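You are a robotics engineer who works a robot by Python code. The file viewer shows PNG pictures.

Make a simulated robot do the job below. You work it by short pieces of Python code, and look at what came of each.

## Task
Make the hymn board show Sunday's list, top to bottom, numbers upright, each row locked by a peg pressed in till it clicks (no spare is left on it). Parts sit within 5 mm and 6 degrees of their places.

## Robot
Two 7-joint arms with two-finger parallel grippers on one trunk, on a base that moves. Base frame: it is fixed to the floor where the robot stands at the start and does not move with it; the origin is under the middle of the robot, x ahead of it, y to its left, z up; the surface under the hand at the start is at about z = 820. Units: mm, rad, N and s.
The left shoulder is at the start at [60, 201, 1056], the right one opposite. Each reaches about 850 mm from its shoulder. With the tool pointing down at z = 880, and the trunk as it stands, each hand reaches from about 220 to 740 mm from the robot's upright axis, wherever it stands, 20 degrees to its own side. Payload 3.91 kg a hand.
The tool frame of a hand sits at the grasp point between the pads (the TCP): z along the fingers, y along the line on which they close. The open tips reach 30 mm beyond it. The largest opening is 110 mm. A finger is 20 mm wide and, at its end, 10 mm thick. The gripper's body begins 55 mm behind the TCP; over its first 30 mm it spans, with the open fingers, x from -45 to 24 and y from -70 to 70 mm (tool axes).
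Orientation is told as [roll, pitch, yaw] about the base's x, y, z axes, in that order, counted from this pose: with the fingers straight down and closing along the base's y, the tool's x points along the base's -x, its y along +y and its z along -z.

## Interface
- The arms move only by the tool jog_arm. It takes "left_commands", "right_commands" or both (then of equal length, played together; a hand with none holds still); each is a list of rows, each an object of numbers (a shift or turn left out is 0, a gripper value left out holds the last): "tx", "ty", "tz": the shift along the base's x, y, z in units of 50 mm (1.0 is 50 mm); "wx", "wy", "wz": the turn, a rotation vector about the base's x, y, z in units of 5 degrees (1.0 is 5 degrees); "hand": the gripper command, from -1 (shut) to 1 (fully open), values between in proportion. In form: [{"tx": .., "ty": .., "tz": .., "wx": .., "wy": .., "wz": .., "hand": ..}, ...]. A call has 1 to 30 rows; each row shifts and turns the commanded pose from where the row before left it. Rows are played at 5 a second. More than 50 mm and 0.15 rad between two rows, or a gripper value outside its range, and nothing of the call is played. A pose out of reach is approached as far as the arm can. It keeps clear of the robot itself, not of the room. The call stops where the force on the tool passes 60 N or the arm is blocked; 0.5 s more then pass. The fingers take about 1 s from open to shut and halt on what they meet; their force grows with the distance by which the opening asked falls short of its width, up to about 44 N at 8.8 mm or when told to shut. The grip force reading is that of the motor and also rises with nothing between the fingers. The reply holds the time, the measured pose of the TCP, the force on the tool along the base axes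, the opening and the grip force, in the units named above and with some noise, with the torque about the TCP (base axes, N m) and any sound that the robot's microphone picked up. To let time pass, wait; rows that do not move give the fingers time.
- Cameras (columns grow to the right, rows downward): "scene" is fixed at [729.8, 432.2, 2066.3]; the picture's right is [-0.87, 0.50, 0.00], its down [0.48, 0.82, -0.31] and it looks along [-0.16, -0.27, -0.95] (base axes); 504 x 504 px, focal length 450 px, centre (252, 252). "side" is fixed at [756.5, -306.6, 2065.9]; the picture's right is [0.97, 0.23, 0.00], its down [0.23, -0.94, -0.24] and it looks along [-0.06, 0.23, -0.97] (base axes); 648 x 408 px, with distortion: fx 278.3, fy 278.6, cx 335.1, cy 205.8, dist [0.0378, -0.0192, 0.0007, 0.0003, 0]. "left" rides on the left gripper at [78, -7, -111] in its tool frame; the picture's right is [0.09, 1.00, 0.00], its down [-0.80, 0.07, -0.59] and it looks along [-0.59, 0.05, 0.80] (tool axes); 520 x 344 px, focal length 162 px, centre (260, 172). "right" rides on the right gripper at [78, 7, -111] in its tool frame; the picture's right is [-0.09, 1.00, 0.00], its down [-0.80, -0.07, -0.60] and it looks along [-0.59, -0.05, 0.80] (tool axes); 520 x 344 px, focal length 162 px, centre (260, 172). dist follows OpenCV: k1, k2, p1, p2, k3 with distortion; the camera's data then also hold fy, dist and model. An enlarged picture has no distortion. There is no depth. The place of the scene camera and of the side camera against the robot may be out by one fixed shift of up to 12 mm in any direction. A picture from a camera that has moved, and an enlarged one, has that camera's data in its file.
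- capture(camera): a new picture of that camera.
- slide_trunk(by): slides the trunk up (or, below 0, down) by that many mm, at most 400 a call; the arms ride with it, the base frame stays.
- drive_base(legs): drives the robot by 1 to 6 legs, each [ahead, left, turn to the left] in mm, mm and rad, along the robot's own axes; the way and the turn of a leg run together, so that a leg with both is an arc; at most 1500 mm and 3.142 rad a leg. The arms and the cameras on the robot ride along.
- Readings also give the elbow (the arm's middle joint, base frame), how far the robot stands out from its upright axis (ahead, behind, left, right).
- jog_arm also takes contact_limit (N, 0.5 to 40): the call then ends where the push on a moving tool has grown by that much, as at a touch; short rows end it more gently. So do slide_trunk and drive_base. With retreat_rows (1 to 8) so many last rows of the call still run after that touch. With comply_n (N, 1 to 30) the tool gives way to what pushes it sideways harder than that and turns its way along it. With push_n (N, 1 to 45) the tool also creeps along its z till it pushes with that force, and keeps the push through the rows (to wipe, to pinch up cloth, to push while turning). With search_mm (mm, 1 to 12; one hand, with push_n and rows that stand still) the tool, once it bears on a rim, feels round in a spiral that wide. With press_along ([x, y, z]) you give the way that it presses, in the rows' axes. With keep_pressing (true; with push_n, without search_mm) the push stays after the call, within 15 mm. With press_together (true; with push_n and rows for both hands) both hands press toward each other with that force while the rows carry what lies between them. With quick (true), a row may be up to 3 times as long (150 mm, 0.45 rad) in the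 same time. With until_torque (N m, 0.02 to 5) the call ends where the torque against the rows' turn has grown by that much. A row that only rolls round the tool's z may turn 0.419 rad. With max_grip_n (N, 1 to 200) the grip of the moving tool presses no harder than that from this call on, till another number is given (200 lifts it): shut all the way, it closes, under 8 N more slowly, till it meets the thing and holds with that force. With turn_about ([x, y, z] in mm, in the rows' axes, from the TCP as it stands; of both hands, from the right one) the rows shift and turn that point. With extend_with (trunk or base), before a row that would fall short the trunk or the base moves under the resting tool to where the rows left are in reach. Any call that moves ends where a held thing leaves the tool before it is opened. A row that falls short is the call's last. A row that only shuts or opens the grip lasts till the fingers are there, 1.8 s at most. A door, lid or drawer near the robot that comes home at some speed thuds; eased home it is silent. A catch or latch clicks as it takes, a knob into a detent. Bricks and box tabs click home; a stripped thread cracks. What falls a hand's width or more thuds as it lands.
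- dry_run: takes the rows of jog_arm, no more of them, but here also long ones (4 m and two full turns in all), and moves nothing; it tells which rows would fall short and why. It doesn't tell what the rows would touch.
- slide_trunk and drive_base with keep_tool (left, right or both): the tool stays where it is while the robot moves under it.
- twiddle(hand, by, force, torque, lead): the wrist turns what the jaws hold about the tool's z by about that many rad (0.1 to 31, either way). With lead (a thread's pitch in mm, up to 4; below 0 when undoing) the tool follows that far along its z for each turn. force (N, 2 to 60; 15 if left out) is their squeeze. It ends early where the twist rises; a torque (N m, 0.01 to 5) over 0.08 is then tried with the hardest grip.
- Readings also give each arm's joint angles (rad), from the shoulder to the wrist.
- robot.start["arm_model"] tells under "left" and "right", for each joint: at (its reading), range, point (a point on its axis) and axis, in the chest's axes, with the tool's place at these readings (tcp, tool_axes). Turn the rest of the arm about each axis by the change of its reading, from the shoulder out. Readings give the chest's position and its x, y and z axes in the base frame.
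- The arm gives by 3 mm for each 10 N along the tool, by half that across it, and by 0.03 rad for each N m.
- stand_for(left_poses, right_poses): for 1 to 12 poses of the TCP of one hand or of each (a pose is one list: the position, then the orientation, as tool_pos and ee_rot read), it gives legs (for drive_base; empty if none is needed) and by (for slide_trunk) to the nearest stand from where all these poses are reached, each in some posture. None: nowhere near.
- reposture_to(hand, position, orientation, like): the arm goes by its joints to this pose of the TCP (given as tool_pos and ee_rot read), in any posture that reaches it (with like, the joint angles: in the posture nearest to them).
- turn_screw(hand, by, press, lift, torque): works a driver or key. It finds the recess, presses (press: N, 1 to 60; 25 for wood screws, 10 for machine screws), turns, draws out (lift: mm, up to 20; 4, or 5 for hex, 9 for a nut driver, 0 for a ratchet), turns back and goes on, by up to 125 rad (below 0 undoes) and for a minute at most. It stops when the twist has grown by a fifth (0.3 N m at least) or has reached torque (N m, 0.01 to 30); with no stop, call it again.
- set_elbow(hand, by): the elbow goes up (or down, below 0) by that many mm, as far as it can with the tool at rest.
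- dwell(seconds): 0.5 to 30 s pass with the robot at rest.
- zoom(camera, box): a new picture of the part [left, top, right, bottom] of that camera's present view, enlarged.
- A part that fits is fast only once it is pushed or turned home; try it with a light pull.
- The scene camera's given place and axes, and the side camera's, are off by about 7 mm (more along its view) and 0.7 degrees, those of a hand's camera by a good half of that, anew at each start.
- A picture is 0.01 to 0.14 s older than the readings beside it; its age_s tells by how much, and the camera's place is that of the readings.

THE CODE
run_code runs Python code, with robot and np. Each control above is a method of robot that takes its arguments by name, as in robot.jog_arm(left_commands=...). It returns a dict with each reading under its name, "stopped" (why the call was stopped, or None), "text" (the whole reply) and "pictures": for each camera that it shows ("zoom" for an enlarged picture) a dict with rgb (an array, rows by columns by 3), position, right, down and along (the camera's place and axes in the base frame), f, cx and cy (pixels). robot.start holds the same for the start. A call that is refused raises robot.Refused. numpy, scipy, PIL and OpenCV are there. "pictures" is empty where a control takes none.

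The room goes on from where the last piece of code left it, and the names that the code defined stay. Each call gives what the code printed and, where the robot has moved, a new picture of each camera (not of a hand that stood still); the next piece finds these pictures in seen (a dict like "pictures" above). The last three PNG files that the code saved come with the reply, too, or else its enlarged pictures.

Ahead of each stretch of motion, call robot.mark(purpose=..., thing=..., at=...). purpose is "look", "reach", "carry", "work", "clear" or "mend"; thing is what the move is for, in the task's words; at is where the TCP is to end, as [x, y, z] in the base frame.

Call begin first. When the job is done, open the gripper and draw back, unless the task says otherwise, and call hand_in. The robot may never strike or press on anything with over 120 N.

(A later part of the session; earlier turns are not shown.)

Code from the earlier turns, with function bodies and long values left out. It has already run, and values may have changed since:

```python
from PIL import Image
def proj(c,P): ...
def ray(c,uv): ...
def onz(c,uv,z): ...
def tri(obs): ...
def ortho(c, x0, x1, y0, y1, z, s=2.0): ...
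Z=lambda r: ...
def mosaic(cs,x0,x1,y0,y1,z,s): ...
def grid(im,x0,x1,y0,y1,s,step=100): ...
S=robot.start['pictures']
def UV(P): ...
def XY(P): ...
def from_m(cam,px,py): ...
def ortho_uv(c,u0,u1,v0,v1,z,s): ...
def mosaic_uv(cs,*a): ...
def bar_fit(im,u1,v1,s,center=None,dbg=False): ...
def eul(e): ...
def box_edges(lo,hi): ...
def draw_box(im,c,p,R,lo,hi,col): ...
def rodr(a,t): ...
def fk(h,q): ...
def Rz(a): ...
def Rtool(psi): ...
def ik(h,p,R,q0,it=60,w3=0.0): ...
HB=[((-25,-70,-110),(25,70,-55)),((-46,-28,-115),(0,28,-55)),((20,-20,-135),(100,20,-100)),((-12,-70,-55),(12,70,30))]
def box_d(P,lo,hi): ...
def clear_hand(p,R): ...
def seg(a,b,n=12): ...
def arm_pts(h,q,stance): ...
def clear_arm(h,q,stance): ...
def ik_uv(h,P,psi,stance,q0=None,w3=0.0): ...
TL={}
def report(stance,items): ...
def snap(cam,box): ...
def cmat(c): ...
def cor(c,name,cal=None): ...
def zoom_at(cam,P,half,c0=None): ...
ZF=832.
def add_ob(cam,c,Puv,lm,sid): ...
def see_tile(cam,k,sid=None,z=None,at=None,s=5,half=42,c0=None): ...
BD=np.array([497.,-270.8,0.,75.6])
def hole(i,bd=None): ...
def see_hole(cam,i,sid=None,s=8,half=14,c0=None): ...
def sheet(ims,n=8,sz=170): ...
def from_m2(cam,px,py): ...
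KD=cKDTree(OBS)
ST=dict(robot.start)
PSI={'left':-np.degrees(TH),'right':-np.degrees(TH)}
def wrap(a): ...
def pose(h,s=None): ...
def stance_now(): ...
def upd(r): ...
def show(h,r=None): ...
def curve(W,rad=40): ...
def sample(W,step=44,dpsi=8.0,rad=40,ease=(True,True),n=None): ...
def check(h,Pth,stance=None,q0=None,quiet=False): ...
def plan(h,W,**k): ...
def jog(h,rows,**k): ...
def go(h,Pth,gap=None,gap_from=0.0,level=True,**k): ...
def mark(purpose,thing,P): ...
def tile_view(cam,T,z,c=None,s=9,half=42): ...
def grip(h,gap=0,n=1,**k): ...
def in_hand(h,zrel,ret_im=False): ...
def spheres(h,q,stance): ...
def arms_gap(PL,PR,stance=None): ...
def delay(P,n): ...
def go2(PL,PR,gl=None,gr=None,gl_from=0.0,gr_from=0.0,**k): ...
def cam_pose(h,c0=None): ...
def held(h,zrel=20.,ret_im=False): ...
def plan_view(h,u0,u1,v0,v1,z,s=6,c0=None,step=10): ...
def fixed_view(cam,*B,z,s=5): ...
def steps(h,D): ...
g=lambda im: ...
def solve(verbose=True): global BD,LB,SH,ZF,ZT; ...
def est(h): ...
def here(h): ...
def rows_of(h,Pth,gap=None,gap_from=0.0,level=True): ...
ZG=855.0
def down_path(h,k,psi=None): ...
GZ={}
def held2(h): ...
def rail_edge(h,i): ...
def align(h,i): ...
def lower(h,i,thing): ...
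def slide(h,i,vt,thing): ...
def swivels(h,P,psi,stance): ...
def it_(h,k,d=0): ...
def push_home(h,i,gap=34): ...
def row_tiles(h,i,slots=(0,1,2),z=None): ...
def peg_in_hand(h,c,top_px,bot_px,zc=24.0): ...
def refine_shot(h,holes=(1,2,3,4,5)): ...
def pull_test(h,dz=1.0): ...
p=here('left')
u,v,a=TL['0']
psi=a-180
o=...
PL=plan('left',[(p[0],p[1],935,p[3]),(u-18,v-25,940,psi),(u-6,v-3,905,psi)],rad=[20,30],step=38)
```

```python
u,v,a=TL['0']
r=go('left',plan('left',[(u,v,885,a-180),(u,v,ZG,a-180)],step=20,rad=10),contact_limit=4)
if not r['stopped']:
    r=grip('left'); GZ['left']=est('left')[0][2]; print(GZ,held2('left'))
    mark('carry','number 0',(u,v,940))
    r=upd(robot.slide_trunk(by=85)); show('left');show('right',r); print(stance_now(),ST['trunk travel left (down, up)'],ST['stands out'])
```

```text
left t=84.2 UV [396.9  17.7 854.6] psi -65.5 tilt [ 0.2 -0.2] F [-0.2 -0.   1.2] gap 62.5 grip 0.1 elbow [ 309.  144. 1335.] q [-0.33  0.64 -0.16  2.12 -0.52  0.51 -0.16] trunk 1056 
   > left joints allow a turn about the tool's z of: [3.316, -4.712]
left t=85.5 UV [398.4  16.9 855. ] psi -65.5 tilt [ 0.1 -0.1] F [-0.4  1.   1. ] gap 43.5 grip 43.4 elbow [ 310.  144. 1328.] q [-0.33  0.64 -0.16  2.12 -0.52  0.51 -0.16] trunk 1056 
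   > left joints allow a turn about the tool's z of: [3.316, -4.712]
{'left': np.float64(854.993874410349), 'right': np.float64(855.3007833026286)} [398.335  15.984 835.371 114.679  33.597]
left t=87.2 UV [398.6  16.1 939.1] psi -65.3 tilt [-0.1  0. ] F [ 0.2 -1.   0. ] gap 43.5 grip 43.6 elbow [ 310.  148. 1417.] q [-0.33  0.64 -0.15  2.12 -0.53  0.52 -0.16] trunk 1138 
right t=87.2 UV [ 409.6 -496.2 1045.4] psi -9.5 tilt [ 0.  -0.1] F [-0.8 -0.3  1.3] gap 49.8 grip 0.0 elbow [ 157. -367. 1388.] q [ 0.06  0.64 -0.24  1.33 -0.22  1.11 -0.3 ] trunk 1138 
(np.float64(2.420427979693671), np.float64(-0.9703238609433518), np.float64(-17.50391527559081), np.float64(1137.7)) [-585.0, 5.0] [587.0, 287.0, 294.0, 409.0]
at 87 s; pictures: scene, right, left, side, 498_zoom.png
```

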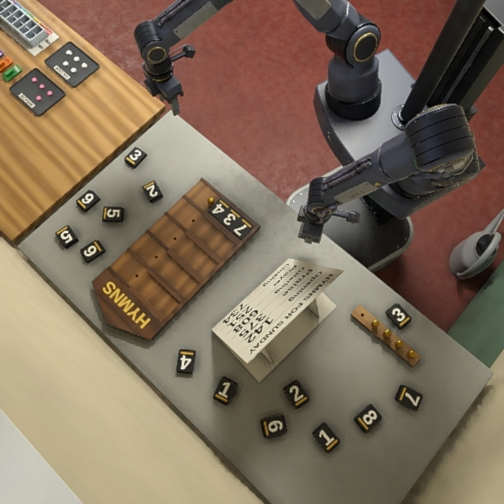

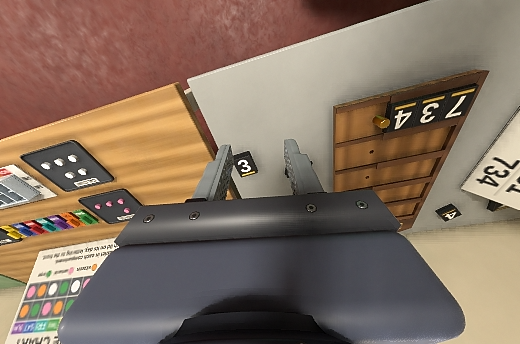

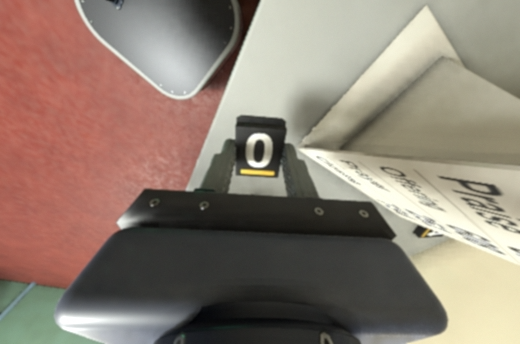

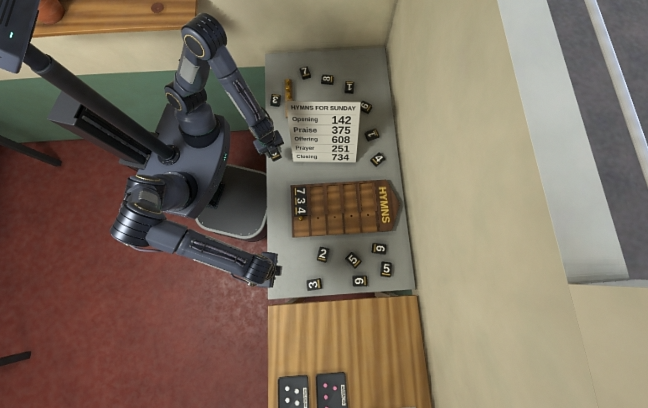

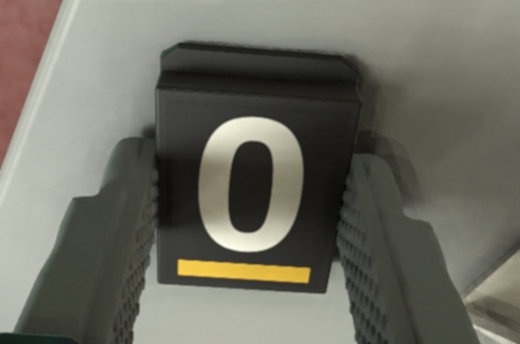

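```python
s0=np.array(stance_now()); s1=np.array([245,-210,-14.0,s0[3]])
chest=np.array([[x,y,z] for x,y in [(195,0),(190,50),(183,90),(160,160),(132,228),(60,232),(190,-50),(183,-90),(160,-160),(132,-228)] for z in(-235,-200,-170)],float)
for t in np.linspace(0,1,9):
    s_=s0+(s1-s0)*t; Rb=Rz(np.radians(s_[2])); o=np.array([s_[0],s_[1],s_[3]])
    q=np.array(ST['left_joint angles']); p,R,pts,_=arm_pts('left',q,s_)
    sh_=KD.query(seg(pts[0],pts[1]))[0].min()-70
    ch=o+chest@Rb.T
    print('%.2f hand %s clr %.0f arm %.0f shoulder %.0f chest %.0f chestU %.0f right %s'%(t,p.round(),clear_hand(p,R)[0],clear_arm('left',q,s_),sh_,KD.query(ch)[0].min(),ch[:,0].max(),arm_pts('right',np.array(ST['right_joint angles']),s_)[0].round()))
dth=np.radians(s1[2]-s0[2]); leg=Rz(-np.radians(s0[2])-dth/2)@np.r_[(s1-s0)[:2],0]; print(leg,dth)
P,e=tri([(cor(S['scene'],'scene'),(165.6,105.7)),(cor(S['side'],'side'),(268.2,305.5))]); print('next table corner',UV(P),e)
```

```text
0.00 hand [398.  16. 940.] clr 33 arm 89 shoulder 299 chest 271 chestU 204 right [ 409. -496. 1047.]
0.12 hand [428.  -7. 940.] clr 25 arm 87 shoulder 270 chest 243 chestU 234 right [ 443. -519. 1047.]
0.25 hand [458. -30. 940.] clr 42 arm 82 shoulder 243 chest 213 chestU 264 right [ 477. -542. 1047.]
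0.38 hand [488. -53. 940.] clr 60 arm 88 shoulder 219 chest 184 chestU 294 right [ 511. -565. 1047.]
0.50 hand [518. -76. 940.] clr 61 arm 104 shoulder 197 chest 158 chestU 324 right [ 545. -588. 1047.]
0.62 hand [548. -99. 940.] clr 71 arm 127 shoulder 175 chest 134 chestU 354 right [ 579. -611. 1047.]
0.75 hand [ 578. -122.  940.] clr 95 arm 155 shoulder 158 chest 106 chestU 384 right [ 613. -634. 1047.]
0.88 hand [ 608. -145.  940.] clr 126 arm 173 shoulder 145 chest 85 chestU 414 right [ 647. -657. 1047.]
1.00 hand [ 638. -169.  940.] clr 148 arm 172 shoulder 139 chest 76 chestU 444 right [ 681. -679. 1047.]
[ 290.216 -135.326    0.   ] 0.06115485826998413
next table corner [ 342.461 -636.181  819.67 ] [0.3426546885111902, 0.3426546885114118]
at 87 s; pictures: none, as the robot has not moved
```

```python
mark('carry','number 0',(638,-169,940))
r=upd(robot.drive_base(legs=[[float(leg[0]),float(leg[1]),float(dth)]])); show('left');show('right',r); print(stance_now(),ST['robot x, y, heading'],ST['chest axes'])
for h,ks in (('right',('3b','5a','2R')),):
    for k in ks: print(k,see_tile(h,k)[0],TL[k])
for i in (2,3,4): print(i,see_hole('left',i)[0],see_hole('right',i)[0],hole(i))
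```

```text
left t=89.7 UV [ 640.  -169.5  940.4] psi -61.9 tilt [-0.1  0.1] F [ 0.5 -0.8  0. ] gap 43.5 grip 44.2 elbow [ 545.  -44. 1416.] q [-0.33  0.64 -0.15  2.12 -0.52  0.52 -0.16] trunk 1138 
right t=89.7 UV [ 683.  -678.1 1045.6] psi -5.9 tilt [ 0.1 -0.1] F [-0.2  0.8  0.3] gap 49.8 grip 0.1 elbow [ 421. -567. 1389.] q [ 0.06  0.64 -0.24  1.33 -0.22  1.11 -0.3 ] trunk 1138 
(np.float64(245.63093300435284), np.float64(-209.69083134798984), np.float64(-14.008872725292788), np.float64(1138.3)) [294.3, -123.6, 0.06] [[0.9981, 0.0617, -0.0024], [-0.0617, 0.9981, 0.0006], [0.0024, -0.0004, 1.0]]
3b None [ 541.9   -564.864 -175.286]
5a [ 720.45  -474.94   131.502   33.498    4.624] [ 720.179 -475.051  131.365]
2R None [ 587.566 -441.204   71.903]
2 None [ 727.179 -277.686    9.269    0.074] [ 727.008 -278.087]
3 None None [ 651.078 -277.896]
4 [ 575.068 -277.254    9.327    0.048] None [ 575.148 -277.704]
at 90 s; pictures: scene, right, left, side, 513_zoom.png, 515_zoom.png, 517_zoom.png
```

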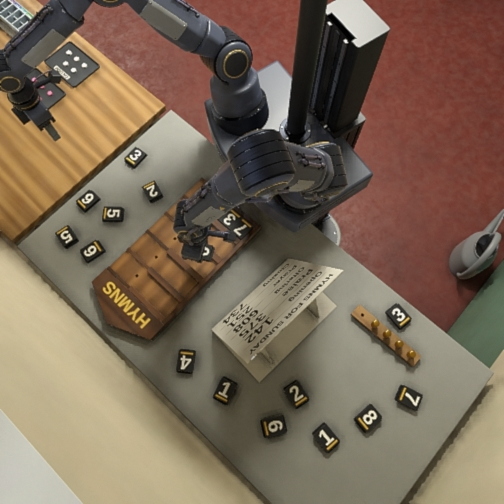

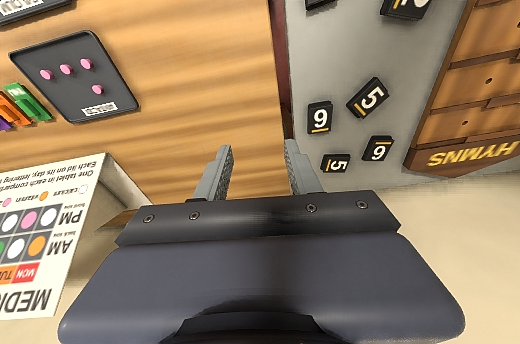

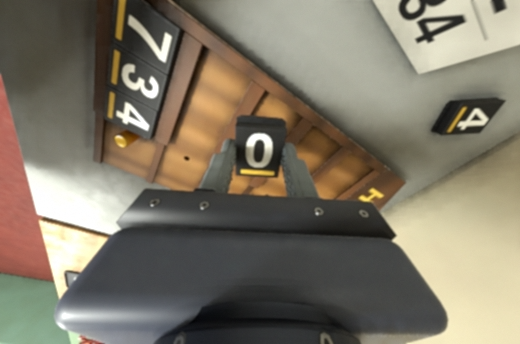

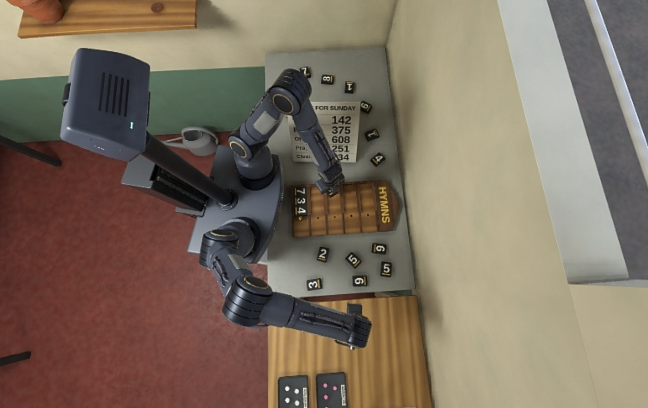

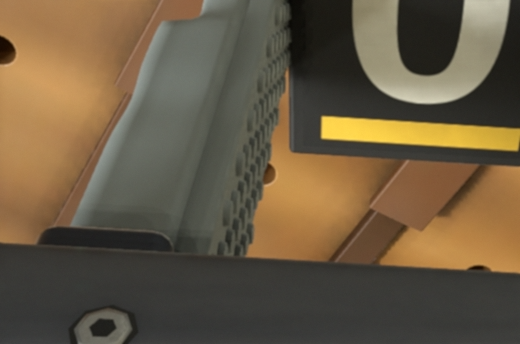

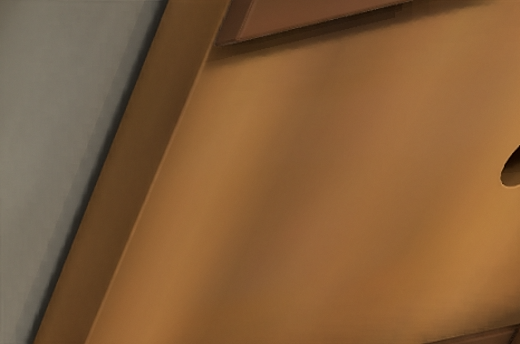

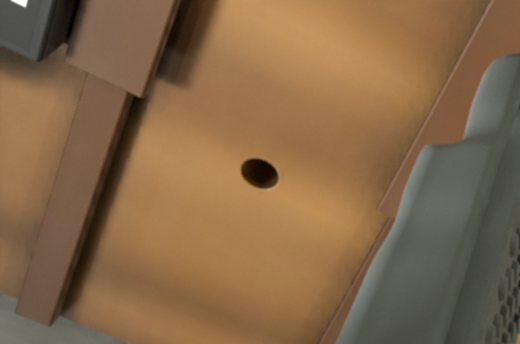

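```python
def to_tile(h,k,psi,via=(),lift=None,**kw):
    u,v,a=TL[k]; p=here(h)
    W=([(p[0],p[1],lift,p[3])] if lift else [])+list(via)+[(u,v,935,psi),(u,v,885,psi),(u,v,ZG,psi)]
    Pp=plan(h,W,**kw)
    # gentle last rows
    return np.vstack([Pp[:-1],[(Pp[-2]+2*Pp[-1])/3],Pp[-1:]])
PR=to_tile('right','6',TL['6'][2],rad=45)
PL=plan('left',[(665,-45,985,-180)])
check('left',PL);check('right',PR);arms_gap(PL,PR)
hu,hv=hole(3)
test=sample([PR[-1],(hu,-299,930,0),(hu,-232,872,0)]); arms_gap(np.vstack([PL,np.repeat(PL[-1:],5,0)]),np.vstack([PR,test]))
print(PR[-6:].round(1))
```

```text
check left rows 17 ikerr 0.0 arm 90 (row 17) hand 40 (row 17) wall 219 q_end [ 0.42  0.38  0.34  2.12 -0.72  0.76 -2.44]
  check right rows 12 ikerr 0.0 arm 401 (row 12) hand 356 (row 12) wall 95 q_end [-0.25  1.37 -0.21  0.87 -0.16  0.99  0.25]
  arms gap 229 (row 8), end 275
  arms gap 45 (row 23), end 45
[[ 812.8 -472.2  952.9  -10.6]
 [ 832.1 -441.5  933.   -11.2]
 [ 837.9 -432.3  894.6  -11.4]
 [ 837.9 -432.3  867.5  -11.4]
 [ 837.9 -432.3  859.2  -11.4]
 [ 837.9 -432.3  855.   -11.4]]
at 90 s; pictures: none, as the robot has not moved
```

```python
def take(h,k,thing):
    res,_=see_tile(h,k); p,psi,R=cam_pose(h)
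    assert res is not None,'tile not seen'
    a=np.radians(psi); e=res[:2]-p[:2]; ex,ey=e@[np.cos(a),np.sin(a)],e@[-np.sin(a),np.cos(a)]; da=(res[2]-psi+90)%180-90
    z=est(h)[0][2]; F=ST[h+'_wrist_force'][2]
    print('  tile off: ahead %.1f left %.1f angle %.1f, z %.1f, bar %.2f'%(ex,ey,da,z,res[3]))
    assert abs(ex)<4 and abs(ey)<5 and abs(da)<3 and 852.3<z<858 and F<4
    z1=[pose(h)[0][2],p[2]]
    r=grip(h); GZ[h]=np.mean(z1+[pose(h)[0][2],cam_pose(h)[0][2]])
    assert 41<ST[h+'_finger_gap']<46
mark('reach','number 6',(*TL['6'][:2],ZG))
r=go2(PL,PR,gr=66)
take('right','6','number 6')
def rail_edge(h,i):
    """middle of the channel (u) from the rail edge that lies on the camera's side, in this hand's present picture"""
    c0=robot.capture(camera=h)['pictures'][h]; sg=1 if abs(wrap(PSI[h]))<90 else -1; uc=hole(i)[0]-33.0*sg; s=10
    c=cor(zoom_at(h,[uc,-310,ZF+5],42,c0),h)
    im,m=ortho_uv(c,uc-6,uc+6,-348,-272,ZF+5,s); g_=im[...,0].astype(float)[::sg]
    out=[]
    for j in range(0,g_.shape[1]-90,95):
        pr=np.convolve(g_[:,j:j+95].mean(1),np.ones(3)/3,'same')
        d=np.gradient(pr)[25:-25]; k=d.argmax(); w=np.clip(d[max(k-3,0):k+4],0,None); kk=(np.arange(max(k-3,0),max(k-3,0)+len(w))*w).sum()/w.sum()+25
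        out.append(uc+sg*(6-(kk+0.5)/s))
    out=np.array(out); rail_edge.im=im
    return np.median(out)+33.0*sg,np.median(np.abs(out-np.median(out)))*1.5
def align(h,i):
    T=held2(h); e,sd=rail_edge(h,i); uc=hole(i)[0]
    ok=sd<0.35 and abs(e-uc)<2.5
    tgt=e if ok else uc
    da=wrap(BD[2]-T[3])
    print('  tile',T.round(2),'channel %.2f sd %.2f model %.2f ok %s -> du %.2f dpsi %.2f'%(e,sd,uc,ok,tgt-T[0],da))
    return tgt-T[0],da,T
def slide(h,i,vt,thing):
    mark('work',thing,(hole(i)[0],vt,here(h)[2]))
    L_=vt-here(h)[1]; n=int(np.ceil(L_/5))
    r=go(h,steps(h,[(L_/n*np.radians(-BD[2]),L_/n,-0.3 if j==0 else 0,0) for j in range(n)]),level=False,contact_limit=7)
    return not r['stopped']
def to_row(h,i,psi,via=(),lift=925,**kw):
    p=here(h); hu,hv=hole(i)
    return plan(h,[(p[0],p[1],lift,p[3])]+list(via)+[(hu,hv-22,925,psi),(hu,hv-22,892,psi)],**kw)
PR=to_row('right',3,0,rad=25)
check('right',PR);arms_gap(np.array([here('left')]),PR)
mark('carry','number 6',(hole(3)[0],-299,872))
r=go('right',PR)
if lower('right',3,'number 6'): print(slide('right',3,-232,'number 6'))
```

```text
left t=93.9 UV [664.2 -43.3 984.4] psi -179.9 tilt [-0.5 -0. ] F [0.1 0.6 0.1] gap 43.5 grip 43.9 elbow [ 496.   95. 1417.] q [ 0.41  0.37  0.34  2.13 -0.71  0.77 -2.45] trunk 1139 
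right t=93.9 UV [ 838.6 -431.7  856.5] psi -11.5 tilt [ 0.  -0.2] F [ 0.4 -0.8  0.1] gap 65.7 grip 0.1 elbow [ 577. -446. 1237.] q [-0.25  1.35 -0.21  0.88 -0.17  0.98  0.25] trunk 1139 
   > left joints allow a turn about the tool's z of: [0.698, -6.283]
   > right joints allow a turn about the tool's z of: [3.142, -3.491]
  tile off: ahead 0.1 left -0.4 angle 0.1, z 856.1, bar 33.42
right t=95.2 UV [ 839.  -432.1  856.7] psi -11.5 tilt [ 0.  -0.1] F [0.2 0.3 2.7] gap 43.8 grip 43.7 elbow [ 572. -446. 1232.] q [-0.25  1.36 -0.21  0.88 -0.17  0.99  0.25] trunk 1139 
   > right joints allow a turn about the tool's z of: [3.142, -3.491]
  check right rows 9 ikerr 0.0 arm 298 (row 9) hand 241 (row 9) wall 95 q_end [-0.64  1.03 -0.21  1.75 -0.23  0.56  0.47]
  arms gap 106 (row 8), end 110
right t=97.4 UV [ 649.9 -299.6  891.8] psi 0.1 tilt [ 0.1 -0.1] F [-0.4  0.8 -0.6] gap 43.8 grip 44.0 elbow [ 501. -373. 1362.] q [-0.65  1.03 -0.22  1.76 -0.23  0.55  0.48] trunk 1139 
   > right joints allow a turn about the tool's z of: [3.491, -4.189]
  tile [ 649.76 -300.63  869.3     0.26   33.48] channel 651.04 sd 0.15 model 651.08 ok True -> du 1.28 dpsi -0.40
right t=100.0 UV [ 652.  -300.9  873.5] psi -0.2 tilt [-0.3  0.1] F [-1.2  0.1 -0.5] gap 43.8 grip 43.9 elbow [ 512. -374. 1347.] q [-0.62  1.08 -0.22  1.74 -0.22  0.52  0.47] trunk 1139 STOP: stopped in row 10 (right hand): the force on the tool changed by as much as was asked; the commanded pose now lies on the row's line, as far along as the tool got
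   > right joints allow a turn about the tool's z of: [3.491, -4.189]
   > stopped in row 10 (right hand): the force on the tool changed by as much as was asked; the commanded pose now lies on the row's line, as far along as the tool got
  touch z 872.7 expected 872.0
right t=103.2 UV [ 651.5 -230.8  872.6] psi -0.3 tilt [-0.3  0.1] F [ 0.1 -0.   0.1] gap 43.8 grip 44.3 elbow [ 507. -328. 1338.] q [-0.76  1.15 -0.19  1.64 -0.18  0.58  0.58] trunk 1139 
   > right joints allow a turn about the tool's z of: [3.316, -4.189]
True
at 103 s; pictures: scene, right, left, side, 527_zoom.png, 538_zoom.png, 540_zoom.png
```

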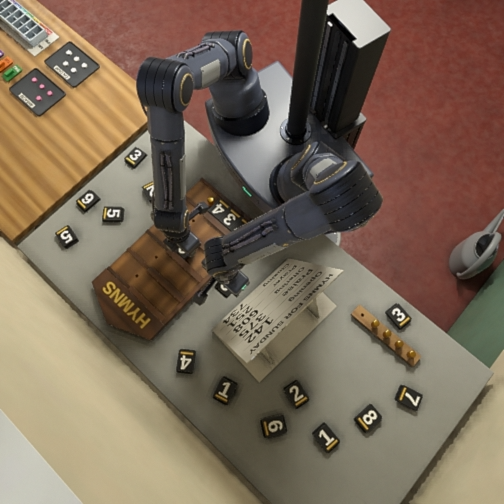

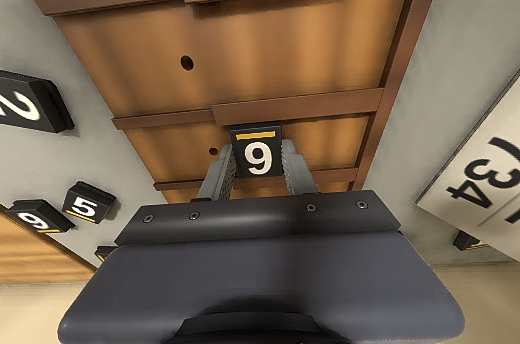

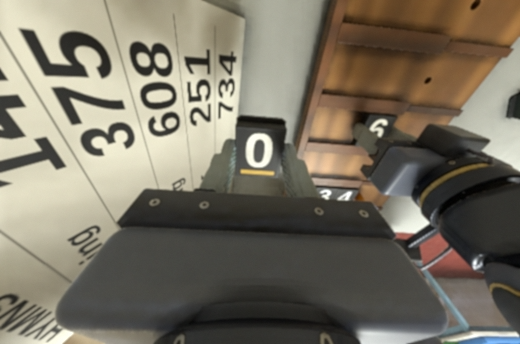

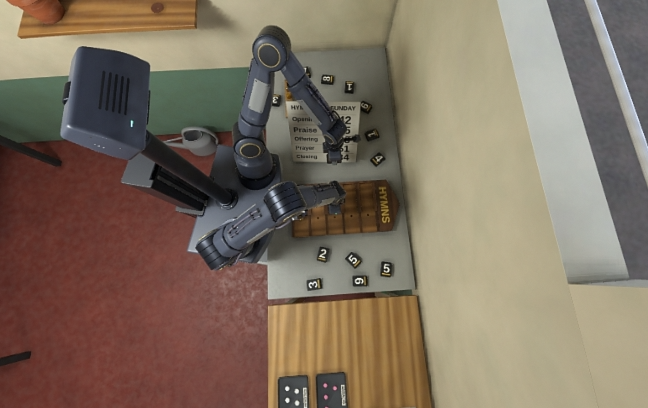

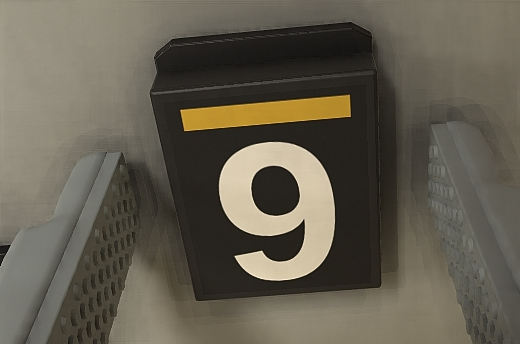

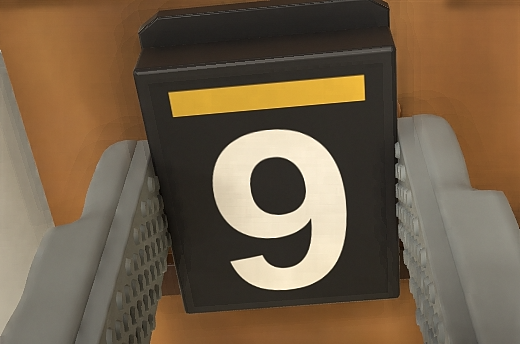

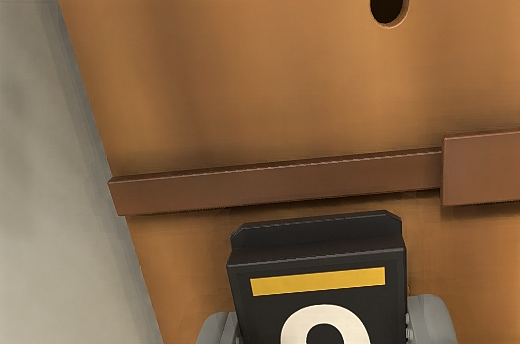

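```python
HB[3]=((-32,-52,-55),(32,52,36))
mark('clear','number 6',(651,-232,925))
r=grip('right',50)
PR=to_tile('right','3b',TL['3b'][2]+180,lift=930,rad=[25,45,30])
hu,hv=hole(3)
PL=delay(plan('left',[(hu,hv-22,935,-180),(hu,hv-22,891,-180)],rad=30,step=36),4)
check('left',PL);check('right',PR);assert arms_gap(PL,PR)>30
mark('carry','number 0',(hu,hv-22,872))
r=go2(PL,PR,gr=66,gr_from=0.2)
take('right','3b','number 3')
print(align('left',3)); Image.fromarray(plan_view('left',595,710,-370,-110,ZF+5,5)).save('t1.png')
```

```text
right t=103.8 UV [ 651.9 -230.7  873.1] psi -0.3 tilt [-0.4  0.2] F [ 1.2 -0.4 -0.8] gap 49.6 grip 0.0 elbow [ 505. -328. 1341.] q [-0.75  1.15 -0.19  1.64 -0.18  0.58  0.58] trunk 1139 
   > right joints allow a turn about the tool's z of: [3.316, -4.189]
  check left rows 15 ikerr 0.0 arm 88 (row 0) hand 39 (row 0) wall 220 q_end [-0.22  1.02  0.27  1.79 -0.91  0.73 -1.71]
  check right rows 14 ikerr 0.0 arm 229 (row 0) hand 168 (row 0) wall 286 q_end [ 0.02  0.79 -0.33  2.07 -0.44  0.25 -0.14]
  arms gap 41 (row 1), end 133
left t=108.0 UV [ 651.2 -301.1  892.6] psi -180.1 tilt [0.2 0.1] F [ 0.3 -0.4 -1. ] gap 43.5 grip 44.1 elbow [ 620.  -97. 1329.] q [-0.23  1.    0.27  1.8  -0.91  0.73 -1.7 ] trunk 1140 
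right t=108.0 UV [ 540.7 -566.   855. ] psi 4.8 tilt [0.3 0.4] F [0.  1.  0.9] gap 65.8 grip 0.1 elbow [ 461. -562. 1362.] q [ 0.02  0.78 -0.33  2.08 -0.44  0.24 -0.15] trunk 1140 
   > left joints allow a turn about the tool's z of: [1.396, -6.283]
   > right joints allow a turn about the tool's z of: [4.712, -3.491]
  tile off: ahead 0.9 left 1.4 angle 0.1, z 854.2, bar 33.16
right t=109.3 UV [ 541.9 -563.9  854.6] psi 4.8 tilt [0.3 0.4] F [ 0.6 -0.3  2. ] gap 43.5 grip 43.8 elbow [ 462. -561. 1364.] q [ 0.02  0.78 -0.33  2.08 -0.44  0.24 -0.15] trunk 1140 
   > right joints allow a turn about the tool's z of: [4.712, -3.491]
  tile [ 651.21 -301.41  871.23    0.19   33.07] channel 651.72 sd 0.10 model 651.08 ok True -> du 0.51 dpsi -0.34
(np.float64(0.5096158468211343), np.float64(-0.33760376320162777), array([ 651.211, -301.409,  871.229,    0.193,   33.068]))
at 109 s; pictures: scene, right, left, side, t1.png
```

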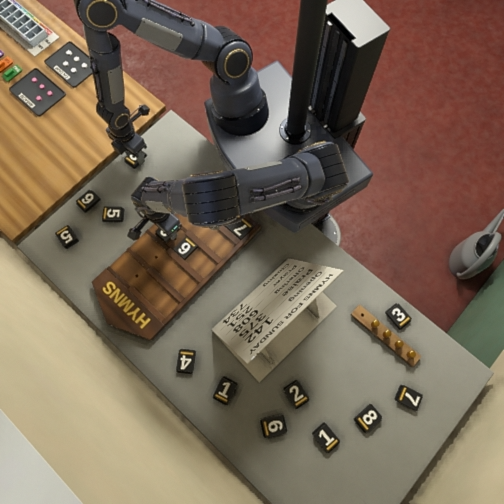

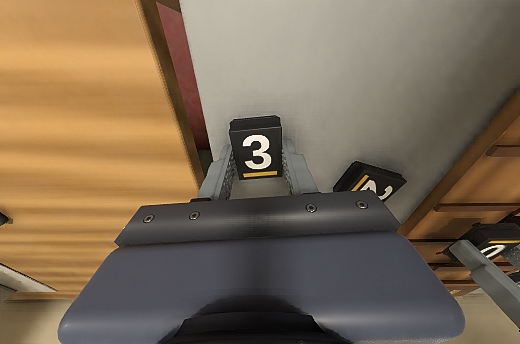

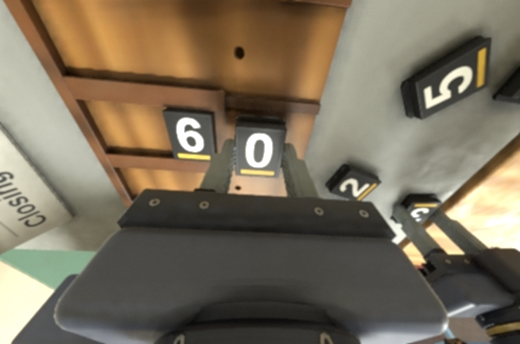

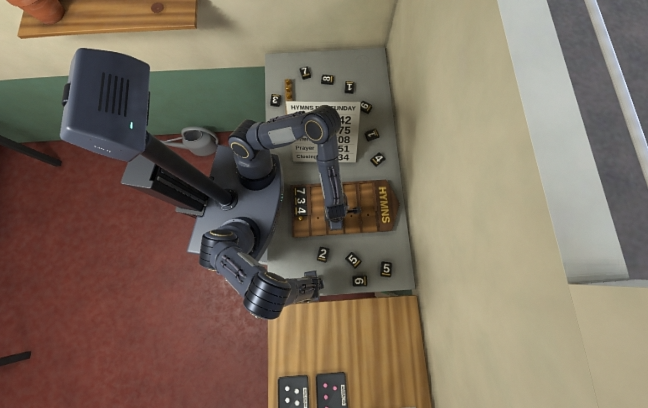

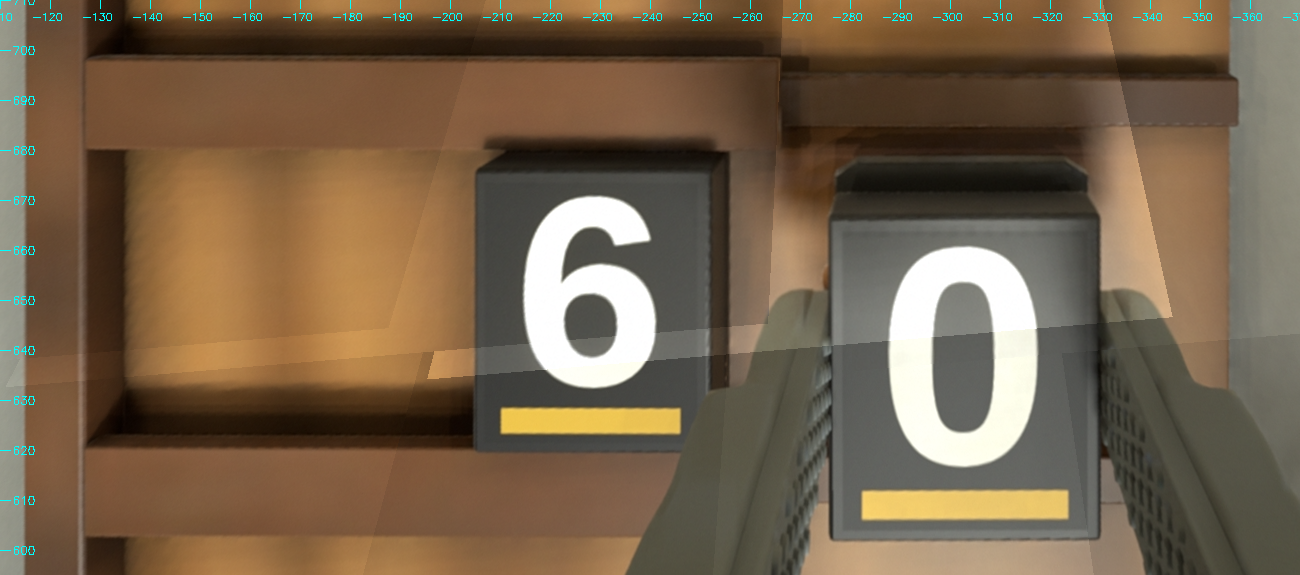

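```python
def align(h,i):
    T=held2(h); e,sd=rail_edge(h,i); uc=hole(i)[0]
    ok=sd<0.35 and abs(e-uc)<2.5
    tgt=e if ok else uc
    if abs(wrap(PSI[h]))>90: T[0]+=0.4
    da=wrap(BD[2]-T[3])
    print('  tile',T.round(2),'channel %.2f sd %.2f model %.2f ok %s -> du %.2f dpsi %.2f'%(e,sd,uc,ok,tgt-T[0],da))
    return tgt-T[0],da,T
if lower('left',3,'number 0'): print(slide('left',3,-232,'number 0'))
```

```text
tile [ 651.61 -301.39  871.23    0.21   33.08] channel 651.72 sd 0.09 model 651.08 ok True -> du 0.11 dpsi -0.35
left t=111.6 UV [ 651.7 -300.2  871.8] psi -180.5 tilt [0.2 0.1] F [-1.1  0.6 -0.3] gap 43.5 grip 44.2 elbow [ 626. -103. 1317.] q [-0.23  1.05  0.24  1.79 -0.94  0.69 -1.69] trunk 1140 STOP: stopped in row 9 (left hand): the force on the tool changed by as much as was asked; the commanded pose now lies on the row's line, as far along as the tool got
   > left joints allow a turn about the tool's z of: [1.396, -6.283]
   > stopped in row 9 (left hand): the force on the tool changed by as much as was asked; the commanded pose now lies on the row's line, as far along as the tool got
  touch z 871.9 expected 870.9
left t=114.8 UV [ 651.5 -233.6  871.8] psi -180.4 tilt [ 0.1 -0.1] F [ 0.6 -0.1 -0.3] gap 43.5 grip 43.9 elbow [ 623.  -56. 1332.] q [-0.12  0.95  0.19  1.94 -1.    0.6  -1.73] trunk 1140 
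   > left joints allow a turn about the tool's z of: [1.396, -6.283]
True
at 115 s; pictures: scene, left, side, 579_zoom.png, 581_zoom.png
```

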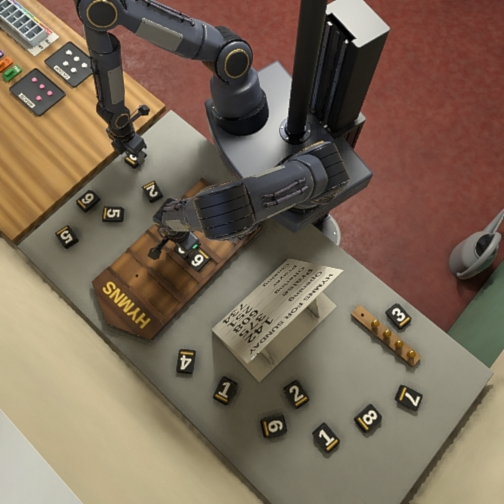

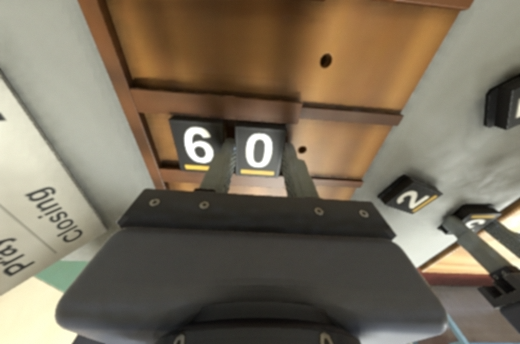

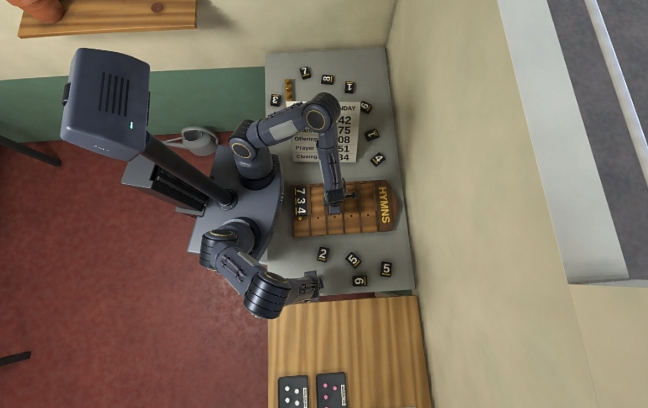

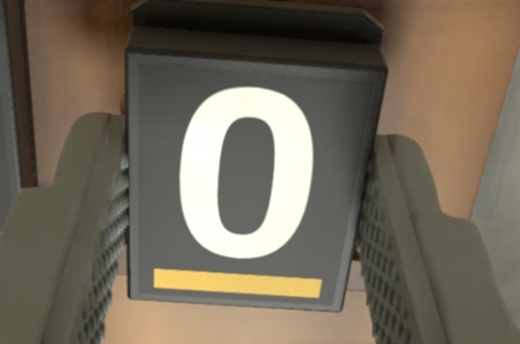

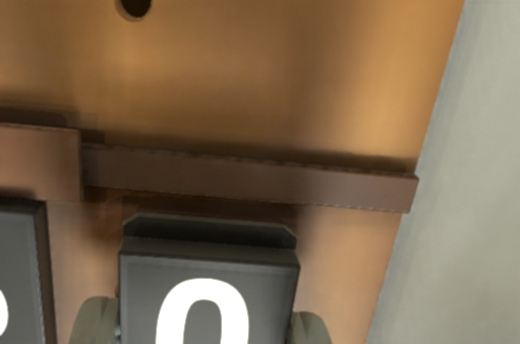

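```python
mark('clear','number 0',(651,-232,925))
r=grip('left',50)
def over(h,goal,psi,zend=None,ztop=1172,u_mid=None,lift=930):
    """way over the card from where the hand is to above goal (u,v), ending at zend"""
    p=here(h); u,v=goal[:2]; a0=p[3]
    vs=(20,235) if v>p[1] else (235,20)
    if v>p[1]: vs=(20,min(235,v-10))
    else: vs=(min(235,p[1]-10),20)
    um=[p[0]+(u-p[0])*(x-p[1])/(v-p[1]) for x in vs] if u_mid is None else u_mid
    W=np.array([p[:3],(p[0],p[1],lift),(um[0],vs[0],ztop),(um[1],vs[1],ztop),(u,v,945),(u,v,zend)],float)
    s=np.r_[0,np.cumsum(np.linalg.norm(np.diff(W[1:5],axis=0),axis=1))]; ps=np.r_[a0,a0+(psi-a0)*s/s[-1],psi]
    Pp=sample(np.c_[W,ps],rad=[30,90,90,40])
    return np.vstack([Pp[:-1],[(Pp[-2]+2*Pp[-1])/3],Pp[-1:]])
PL=over('left',TL['8'],TL['8'][2]-180,ZG)
o,_=check('left',PL); print(o[:,1].round(),o[:,2].round())
PR=delay(to_row('right',2,180,rad=25),3)
check('right',PR);arms_gap(PL,PR)
print(robot.dry_run(left_commands=rows_of('left',PL))['text'],robot.dry_run(right_commands=rows_of('right',PR))['text'])
```

```text
left t=115.6 UV [ 650.8 -233.3  871.5] psi -180.4 tilt [-0.1 -0.1] F [-0.2  0.1  0. ] gap 49.6 grip 0.0 elbow [ 623.  -58. 1334.] q [-0.12  0.95  0.19  1.94 -1.    0.6  -1.73] trunk 1140 
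   > left joints allow a turn about the tool's z of: [1.396, -6.283]
  check left rows 28 ikerr 0.0 arm 69 (row 28) hand 46 (row 16) wall 231 q_end [ 1.07  0.93 -0.33  0.99  0.19  0.92 -1.24]
[169. 169. 169. 168. 168. 169. 171. 172. 172. 172. 172. 171. 164. 157. 154. 155. 156. 157. 158. 161. 158. 148. 136. 120. 101.  84.  74.  70.  69.] [171. 173. 178. 168. 155. 143. 126. 106.  98.  95.  91.  74.  58.  50.  49.  46.  46.  59.  82. 107. 126. 146. 172. 200. 226. 222. 219. 218. 218.]
  check right rows 29 ikerr 0.0 arm 293 (row 29) hand 233 (row 29) wall 157 q_end [-0.15  1.2   0.46  1.43 -0.97  0.98 -2.29]
  arms gap 188 (row 0), end 293
every row is in reach every row is in reach
at 116 s; pictures: scene, left, side
```

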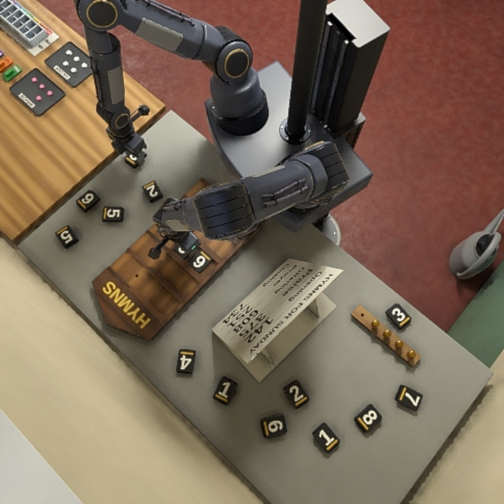

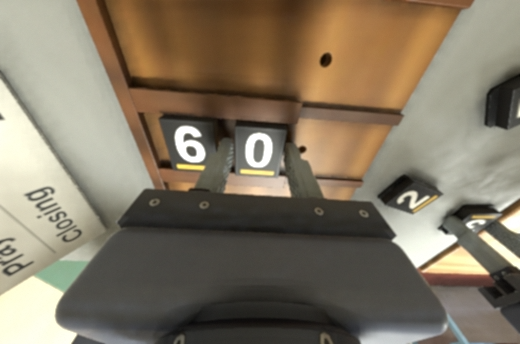

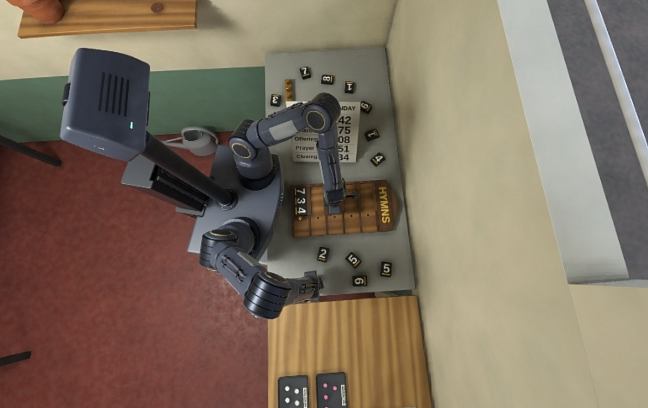

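```python
mark('reach','number 8',(*TL['8'][:2],ZG))
r=go2(PL,PR,gl=66,gl_from=0.15)
take('left','8','number 8')
if lower('right',2,'number 3'): print(slide('right',2,-232,'number 3'))
```

```text
left t=122.6 UV [665.3 444.  855.4] psi -9.1 tilt [0.1 0.1] F [ 0.6 -0.5  0.6] gap 65.7 grip 0.0 elbow [ 545.  224. 1249.] q [ 1.07  0.92 -0.34  1.01  0.19  0.91 -1.24] trunk 1138 
right t=122.6 UV [ 726.1 -300.2  892.8] psi 180.1 tilt [-0.5  0.2] F [-1.6 -0.7  0.6] gap 43.5 grip 44.0 elbow [ 552. -493. 1274.] q [-0.15  1.18  0.45  1.44 -0.95  0.97 -2.31] trunk 1138 
   > left joints allow a turn about the tool's z of: [2.094, -4.538]
   > right joints allow a turn about the tool's z of: [6.283, -0.698]
  tile off: ahead -2.1 left 0.1 angle 0.1, z 854.8, bar 33.18
left t=123.8 UV [665.7 441.9 853.7] psi -8.9 tilt [-0.1  0.1] F [-0.6  1.1  1.1] gap 43.6 grip 43.9 elbow [ 546.  226. 1250.] q [ 1.07  0.92 -0.34  1.01  0.19  0.92 -1.24] trunk 1138 
   > left joints allow a turn about the tool's z of: [2.094, -4.538]
  tile [ 726.24 -300.01  873.51    0.47   33.3 ] channel 727.05 sd 0.07 model 727.01 ok True -> du 0.81 dpsi -0.62
right t=126.3 UV [ 727.1 -300.5  871. ] psi 179.5 tilt [0.3 0.2] F [-0.3 -0.4  0.1] gap 43.5 grip 44.0 elbow [ 556. -490. 1265.] q [-0.15  1.22  0.42  1.44 -0.98  0.92 -2.28] trunk 1138 STOP: stopped in row 10 (right hand): the force on the tool changed by as much as was asked; the commanded pose now lies on the row's line, as far along as the tool got
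   > right joints allow a turn about the tool's z of: [6.283, -0.873]
   > stopped in row 10 (right hand): the force on the tool changed by as much as was asked; the commanded pose now lies on the row's line, as far along as the tool got
  touch z 870.9 expected 870.0
right t=129.6 UV [ 728.6 -233.6  870.9] psi 179.5 tilt [ 0.1 -0. ] F [ 0.8 -1.3  2.7] gap 43.5 grip 43.7 elbow [ 570. -442. 1254.] q [-0.28  1.31  0.44  1.34 -0.95  0.97 -2.2 ] trunk 1138 
   > right joints allow a turn about the tool's z of: [6.283, -0.873]
True
at 130 s; pictures: scene, right, left, side, 605_zoom.png, 611_zoom.png, 613_zoom.png
```

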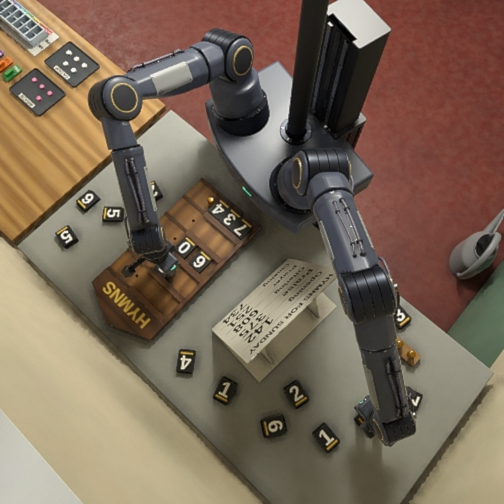

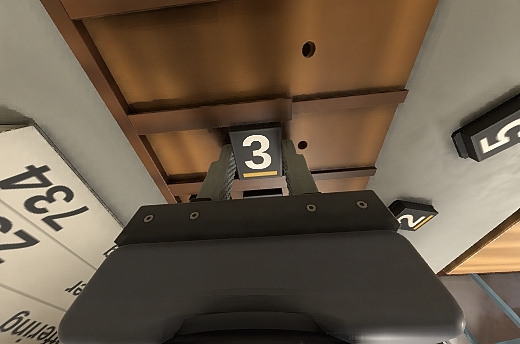

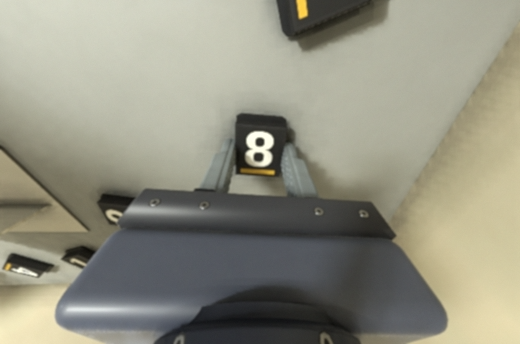

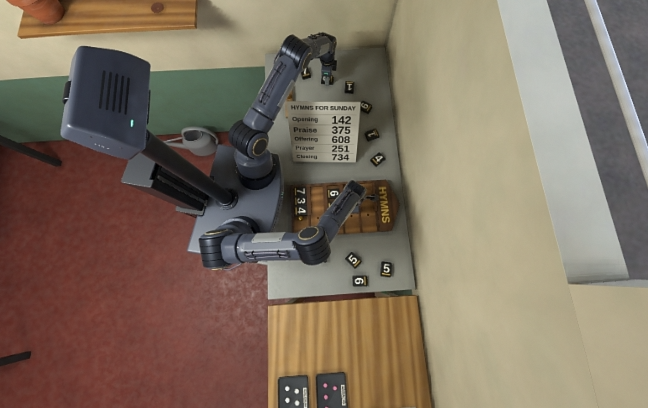

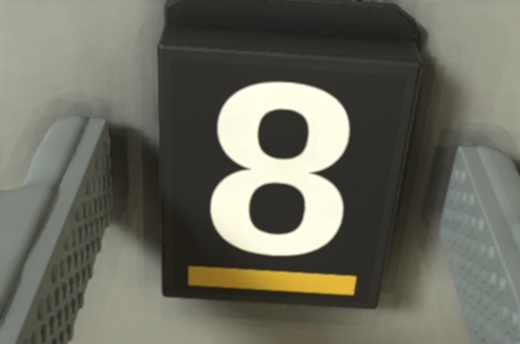

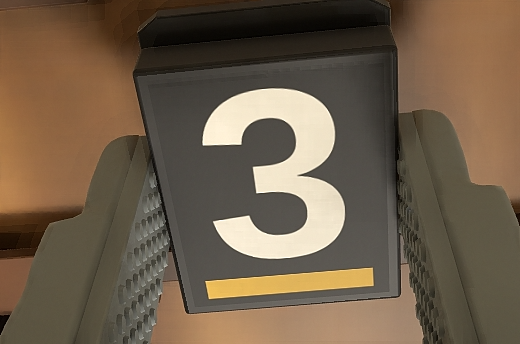

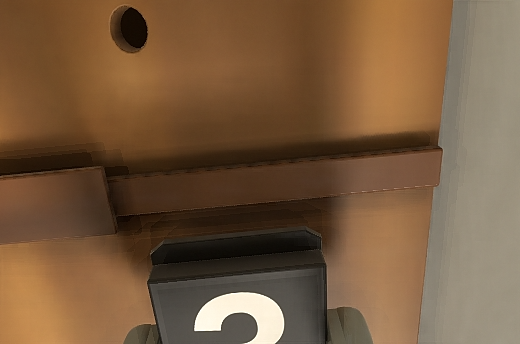

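```python
def fetch_place(h,k,psi,i,psi_end,vt,thing,prev):
    p=here(h); mark('clear',prev,(p[0],p[1],925))
    r=grip(h,50)
    Pp=to_tile(h,k,psi,lift=930,rad=[25,45,30]); o,_=check(h,Pp); assert o[:,0].max()<1 and o[:,1:].min()>25
    oth='left' if h=='right' else 'right'; Po=np.array([here(oth)])
    assert (arms_gap(Po,Pp) if h=='right' else arms_gap(Pp,Po))>30
    mark('reach',thing,(*TL[k][:2],ZG))
    r=go(h,Pp,gap=66,gap_from=0.2); assert not r['stopped']
    take(h,k,thing)
    if i is None: return True
    Pp=to_row(h,i,psi_end,rad=25); o,_=check(h,Pp); assert o[:,0].max()<1 and o[:,1:].min()>25
    mark('carry',thing,(hole(i)[0],-299,872))
    r=go(h,Pp); assert not r['stopped']
    return lower(h,i,thing) and slide(h,i,vt,thing)
print(fetch_place('right','2R',TL['2R'][2],4,0,-232,'number 2','number 3'))
```

```text
right t=130.4 UV [ 728.4 -232.8  870.8] psi 179.1 tilt [ 0.1 -0.1] F [ 0.1 -0.3 -0.4] gap 49.4 grip 0.1 elbow [ 569. -441. 1251.] q [-0.28  1.31  0.43  1.34 -0.95  0.97 -2.2 ] trunk 1138 
   > right joints allow a turn about the tool's z of: [6.283, -0.873]
  check right rows 19 ikerr 0.0 arm 224 (row 0) hand 165 (row 0) wall 155 q_end [-0.19  0.9  -0.12  2.03 -0.8   0.35 -0.62]
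  arms gap 288 (row 0), end 293
right t=134.7 UV [ 585.6 -443.2  855.7] psi 72.2 tilt [-0.2 -0.5] F [-0.5  0.1 -0.4] gap 65.6 grip 0.0 elbow [ 500. -501. 1353.] q [-0.2   0.9  -0.14  2.04 -0.78  0.35 -0.63] trunk 1138 
   > right joints allow a turn about the tool's z of: [5.411, -2.793]
  tile off: ahead 0.7 left -0.5 angle -0.4, z 855.5, bar 33.36
right t=136.0 UV [ 585.6 -443.7  855.7] psi 72.4 tilt [ 0.1 -0.2] F [ 0.4 -0.2  1.7] gap 43.6 grip 43.8 elbow [ 498. -502. 1355.] q [-0.2   0.9  -0.14  2.04 -0.79  0.34 -0.63] trunk 1138 
   > right joints allow a turn about the tool's z of: [5.411, -2.793]
  check right rows 13 ikerr 0.0 arm 303 (row 13) hand 244 (row 13) wall 323 q_end [-0.75  0.96 -0.26  2.03 -0.21  0.38  0.54]
right t=139.0 UV [ 575.3 -298.8  891.7] psi -0.4 tilt [-0.2  0.1] F [-0.3 -0.7 -0.3] gap 43.6 grip 43.5 elbow [ 475. -362. 1387.] q [-0.75  0.95 -0.26  2.03 -0.2   0.38  0.54] trunk 1138 
   > right joints allow a turn about the tool's z of: [3.665, -4.363]
  tile [ 575.29 -298.39  870.74   -0.62   33.47] channel 574.52 sd 0.09 model 575.15 ok True -> du -0.77 dpsi 0.47
right t=141.5 UV [ 574.9 -299.2  872.6] psi 0.2 tilt [ 0.3 -0.1] F [-0.8  0.5 -0.2] gap 43.6 grip 44.4 elbow [ 486. -348. 1375.] q [-0.75  1.01 -0.27  2.02 -0.21  0.32  0.54] trunk 1138 STOP: stopped in row 10 (right hand): the force on the tool changed by as much as was asked; the commanded pose now lies on the row's line, as far along as the tool got
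   > right joints allow a turn about the tool's z of: [3.665, -4.363]
   > stopped in row 10 (right hand): the force on the tool changed by as much as was asked; the commanded pose now lies on the row's line, as far along as the tool got
  touch z 872.9 expected 871.5
right t=144.7 UV [ 575.7 -231.7  873.4] psi 0.3 tilt [ 0.3 -0.2] F [ 0.5 -0.6  1.9] gap 43.6 grip 43.9 elbow [ 477. -305. 1363.] q [-0.89  1.09 -0.23  1.92 -0.14  0.39  0.65] trunk 1138 
   > right joints allow a turn about the tool's z of: [3.491, -4.538]
True
at 145 s; pictures: scene, right, side, 632_zoom.png, 642_zoom.png, 644_zoom.png
```

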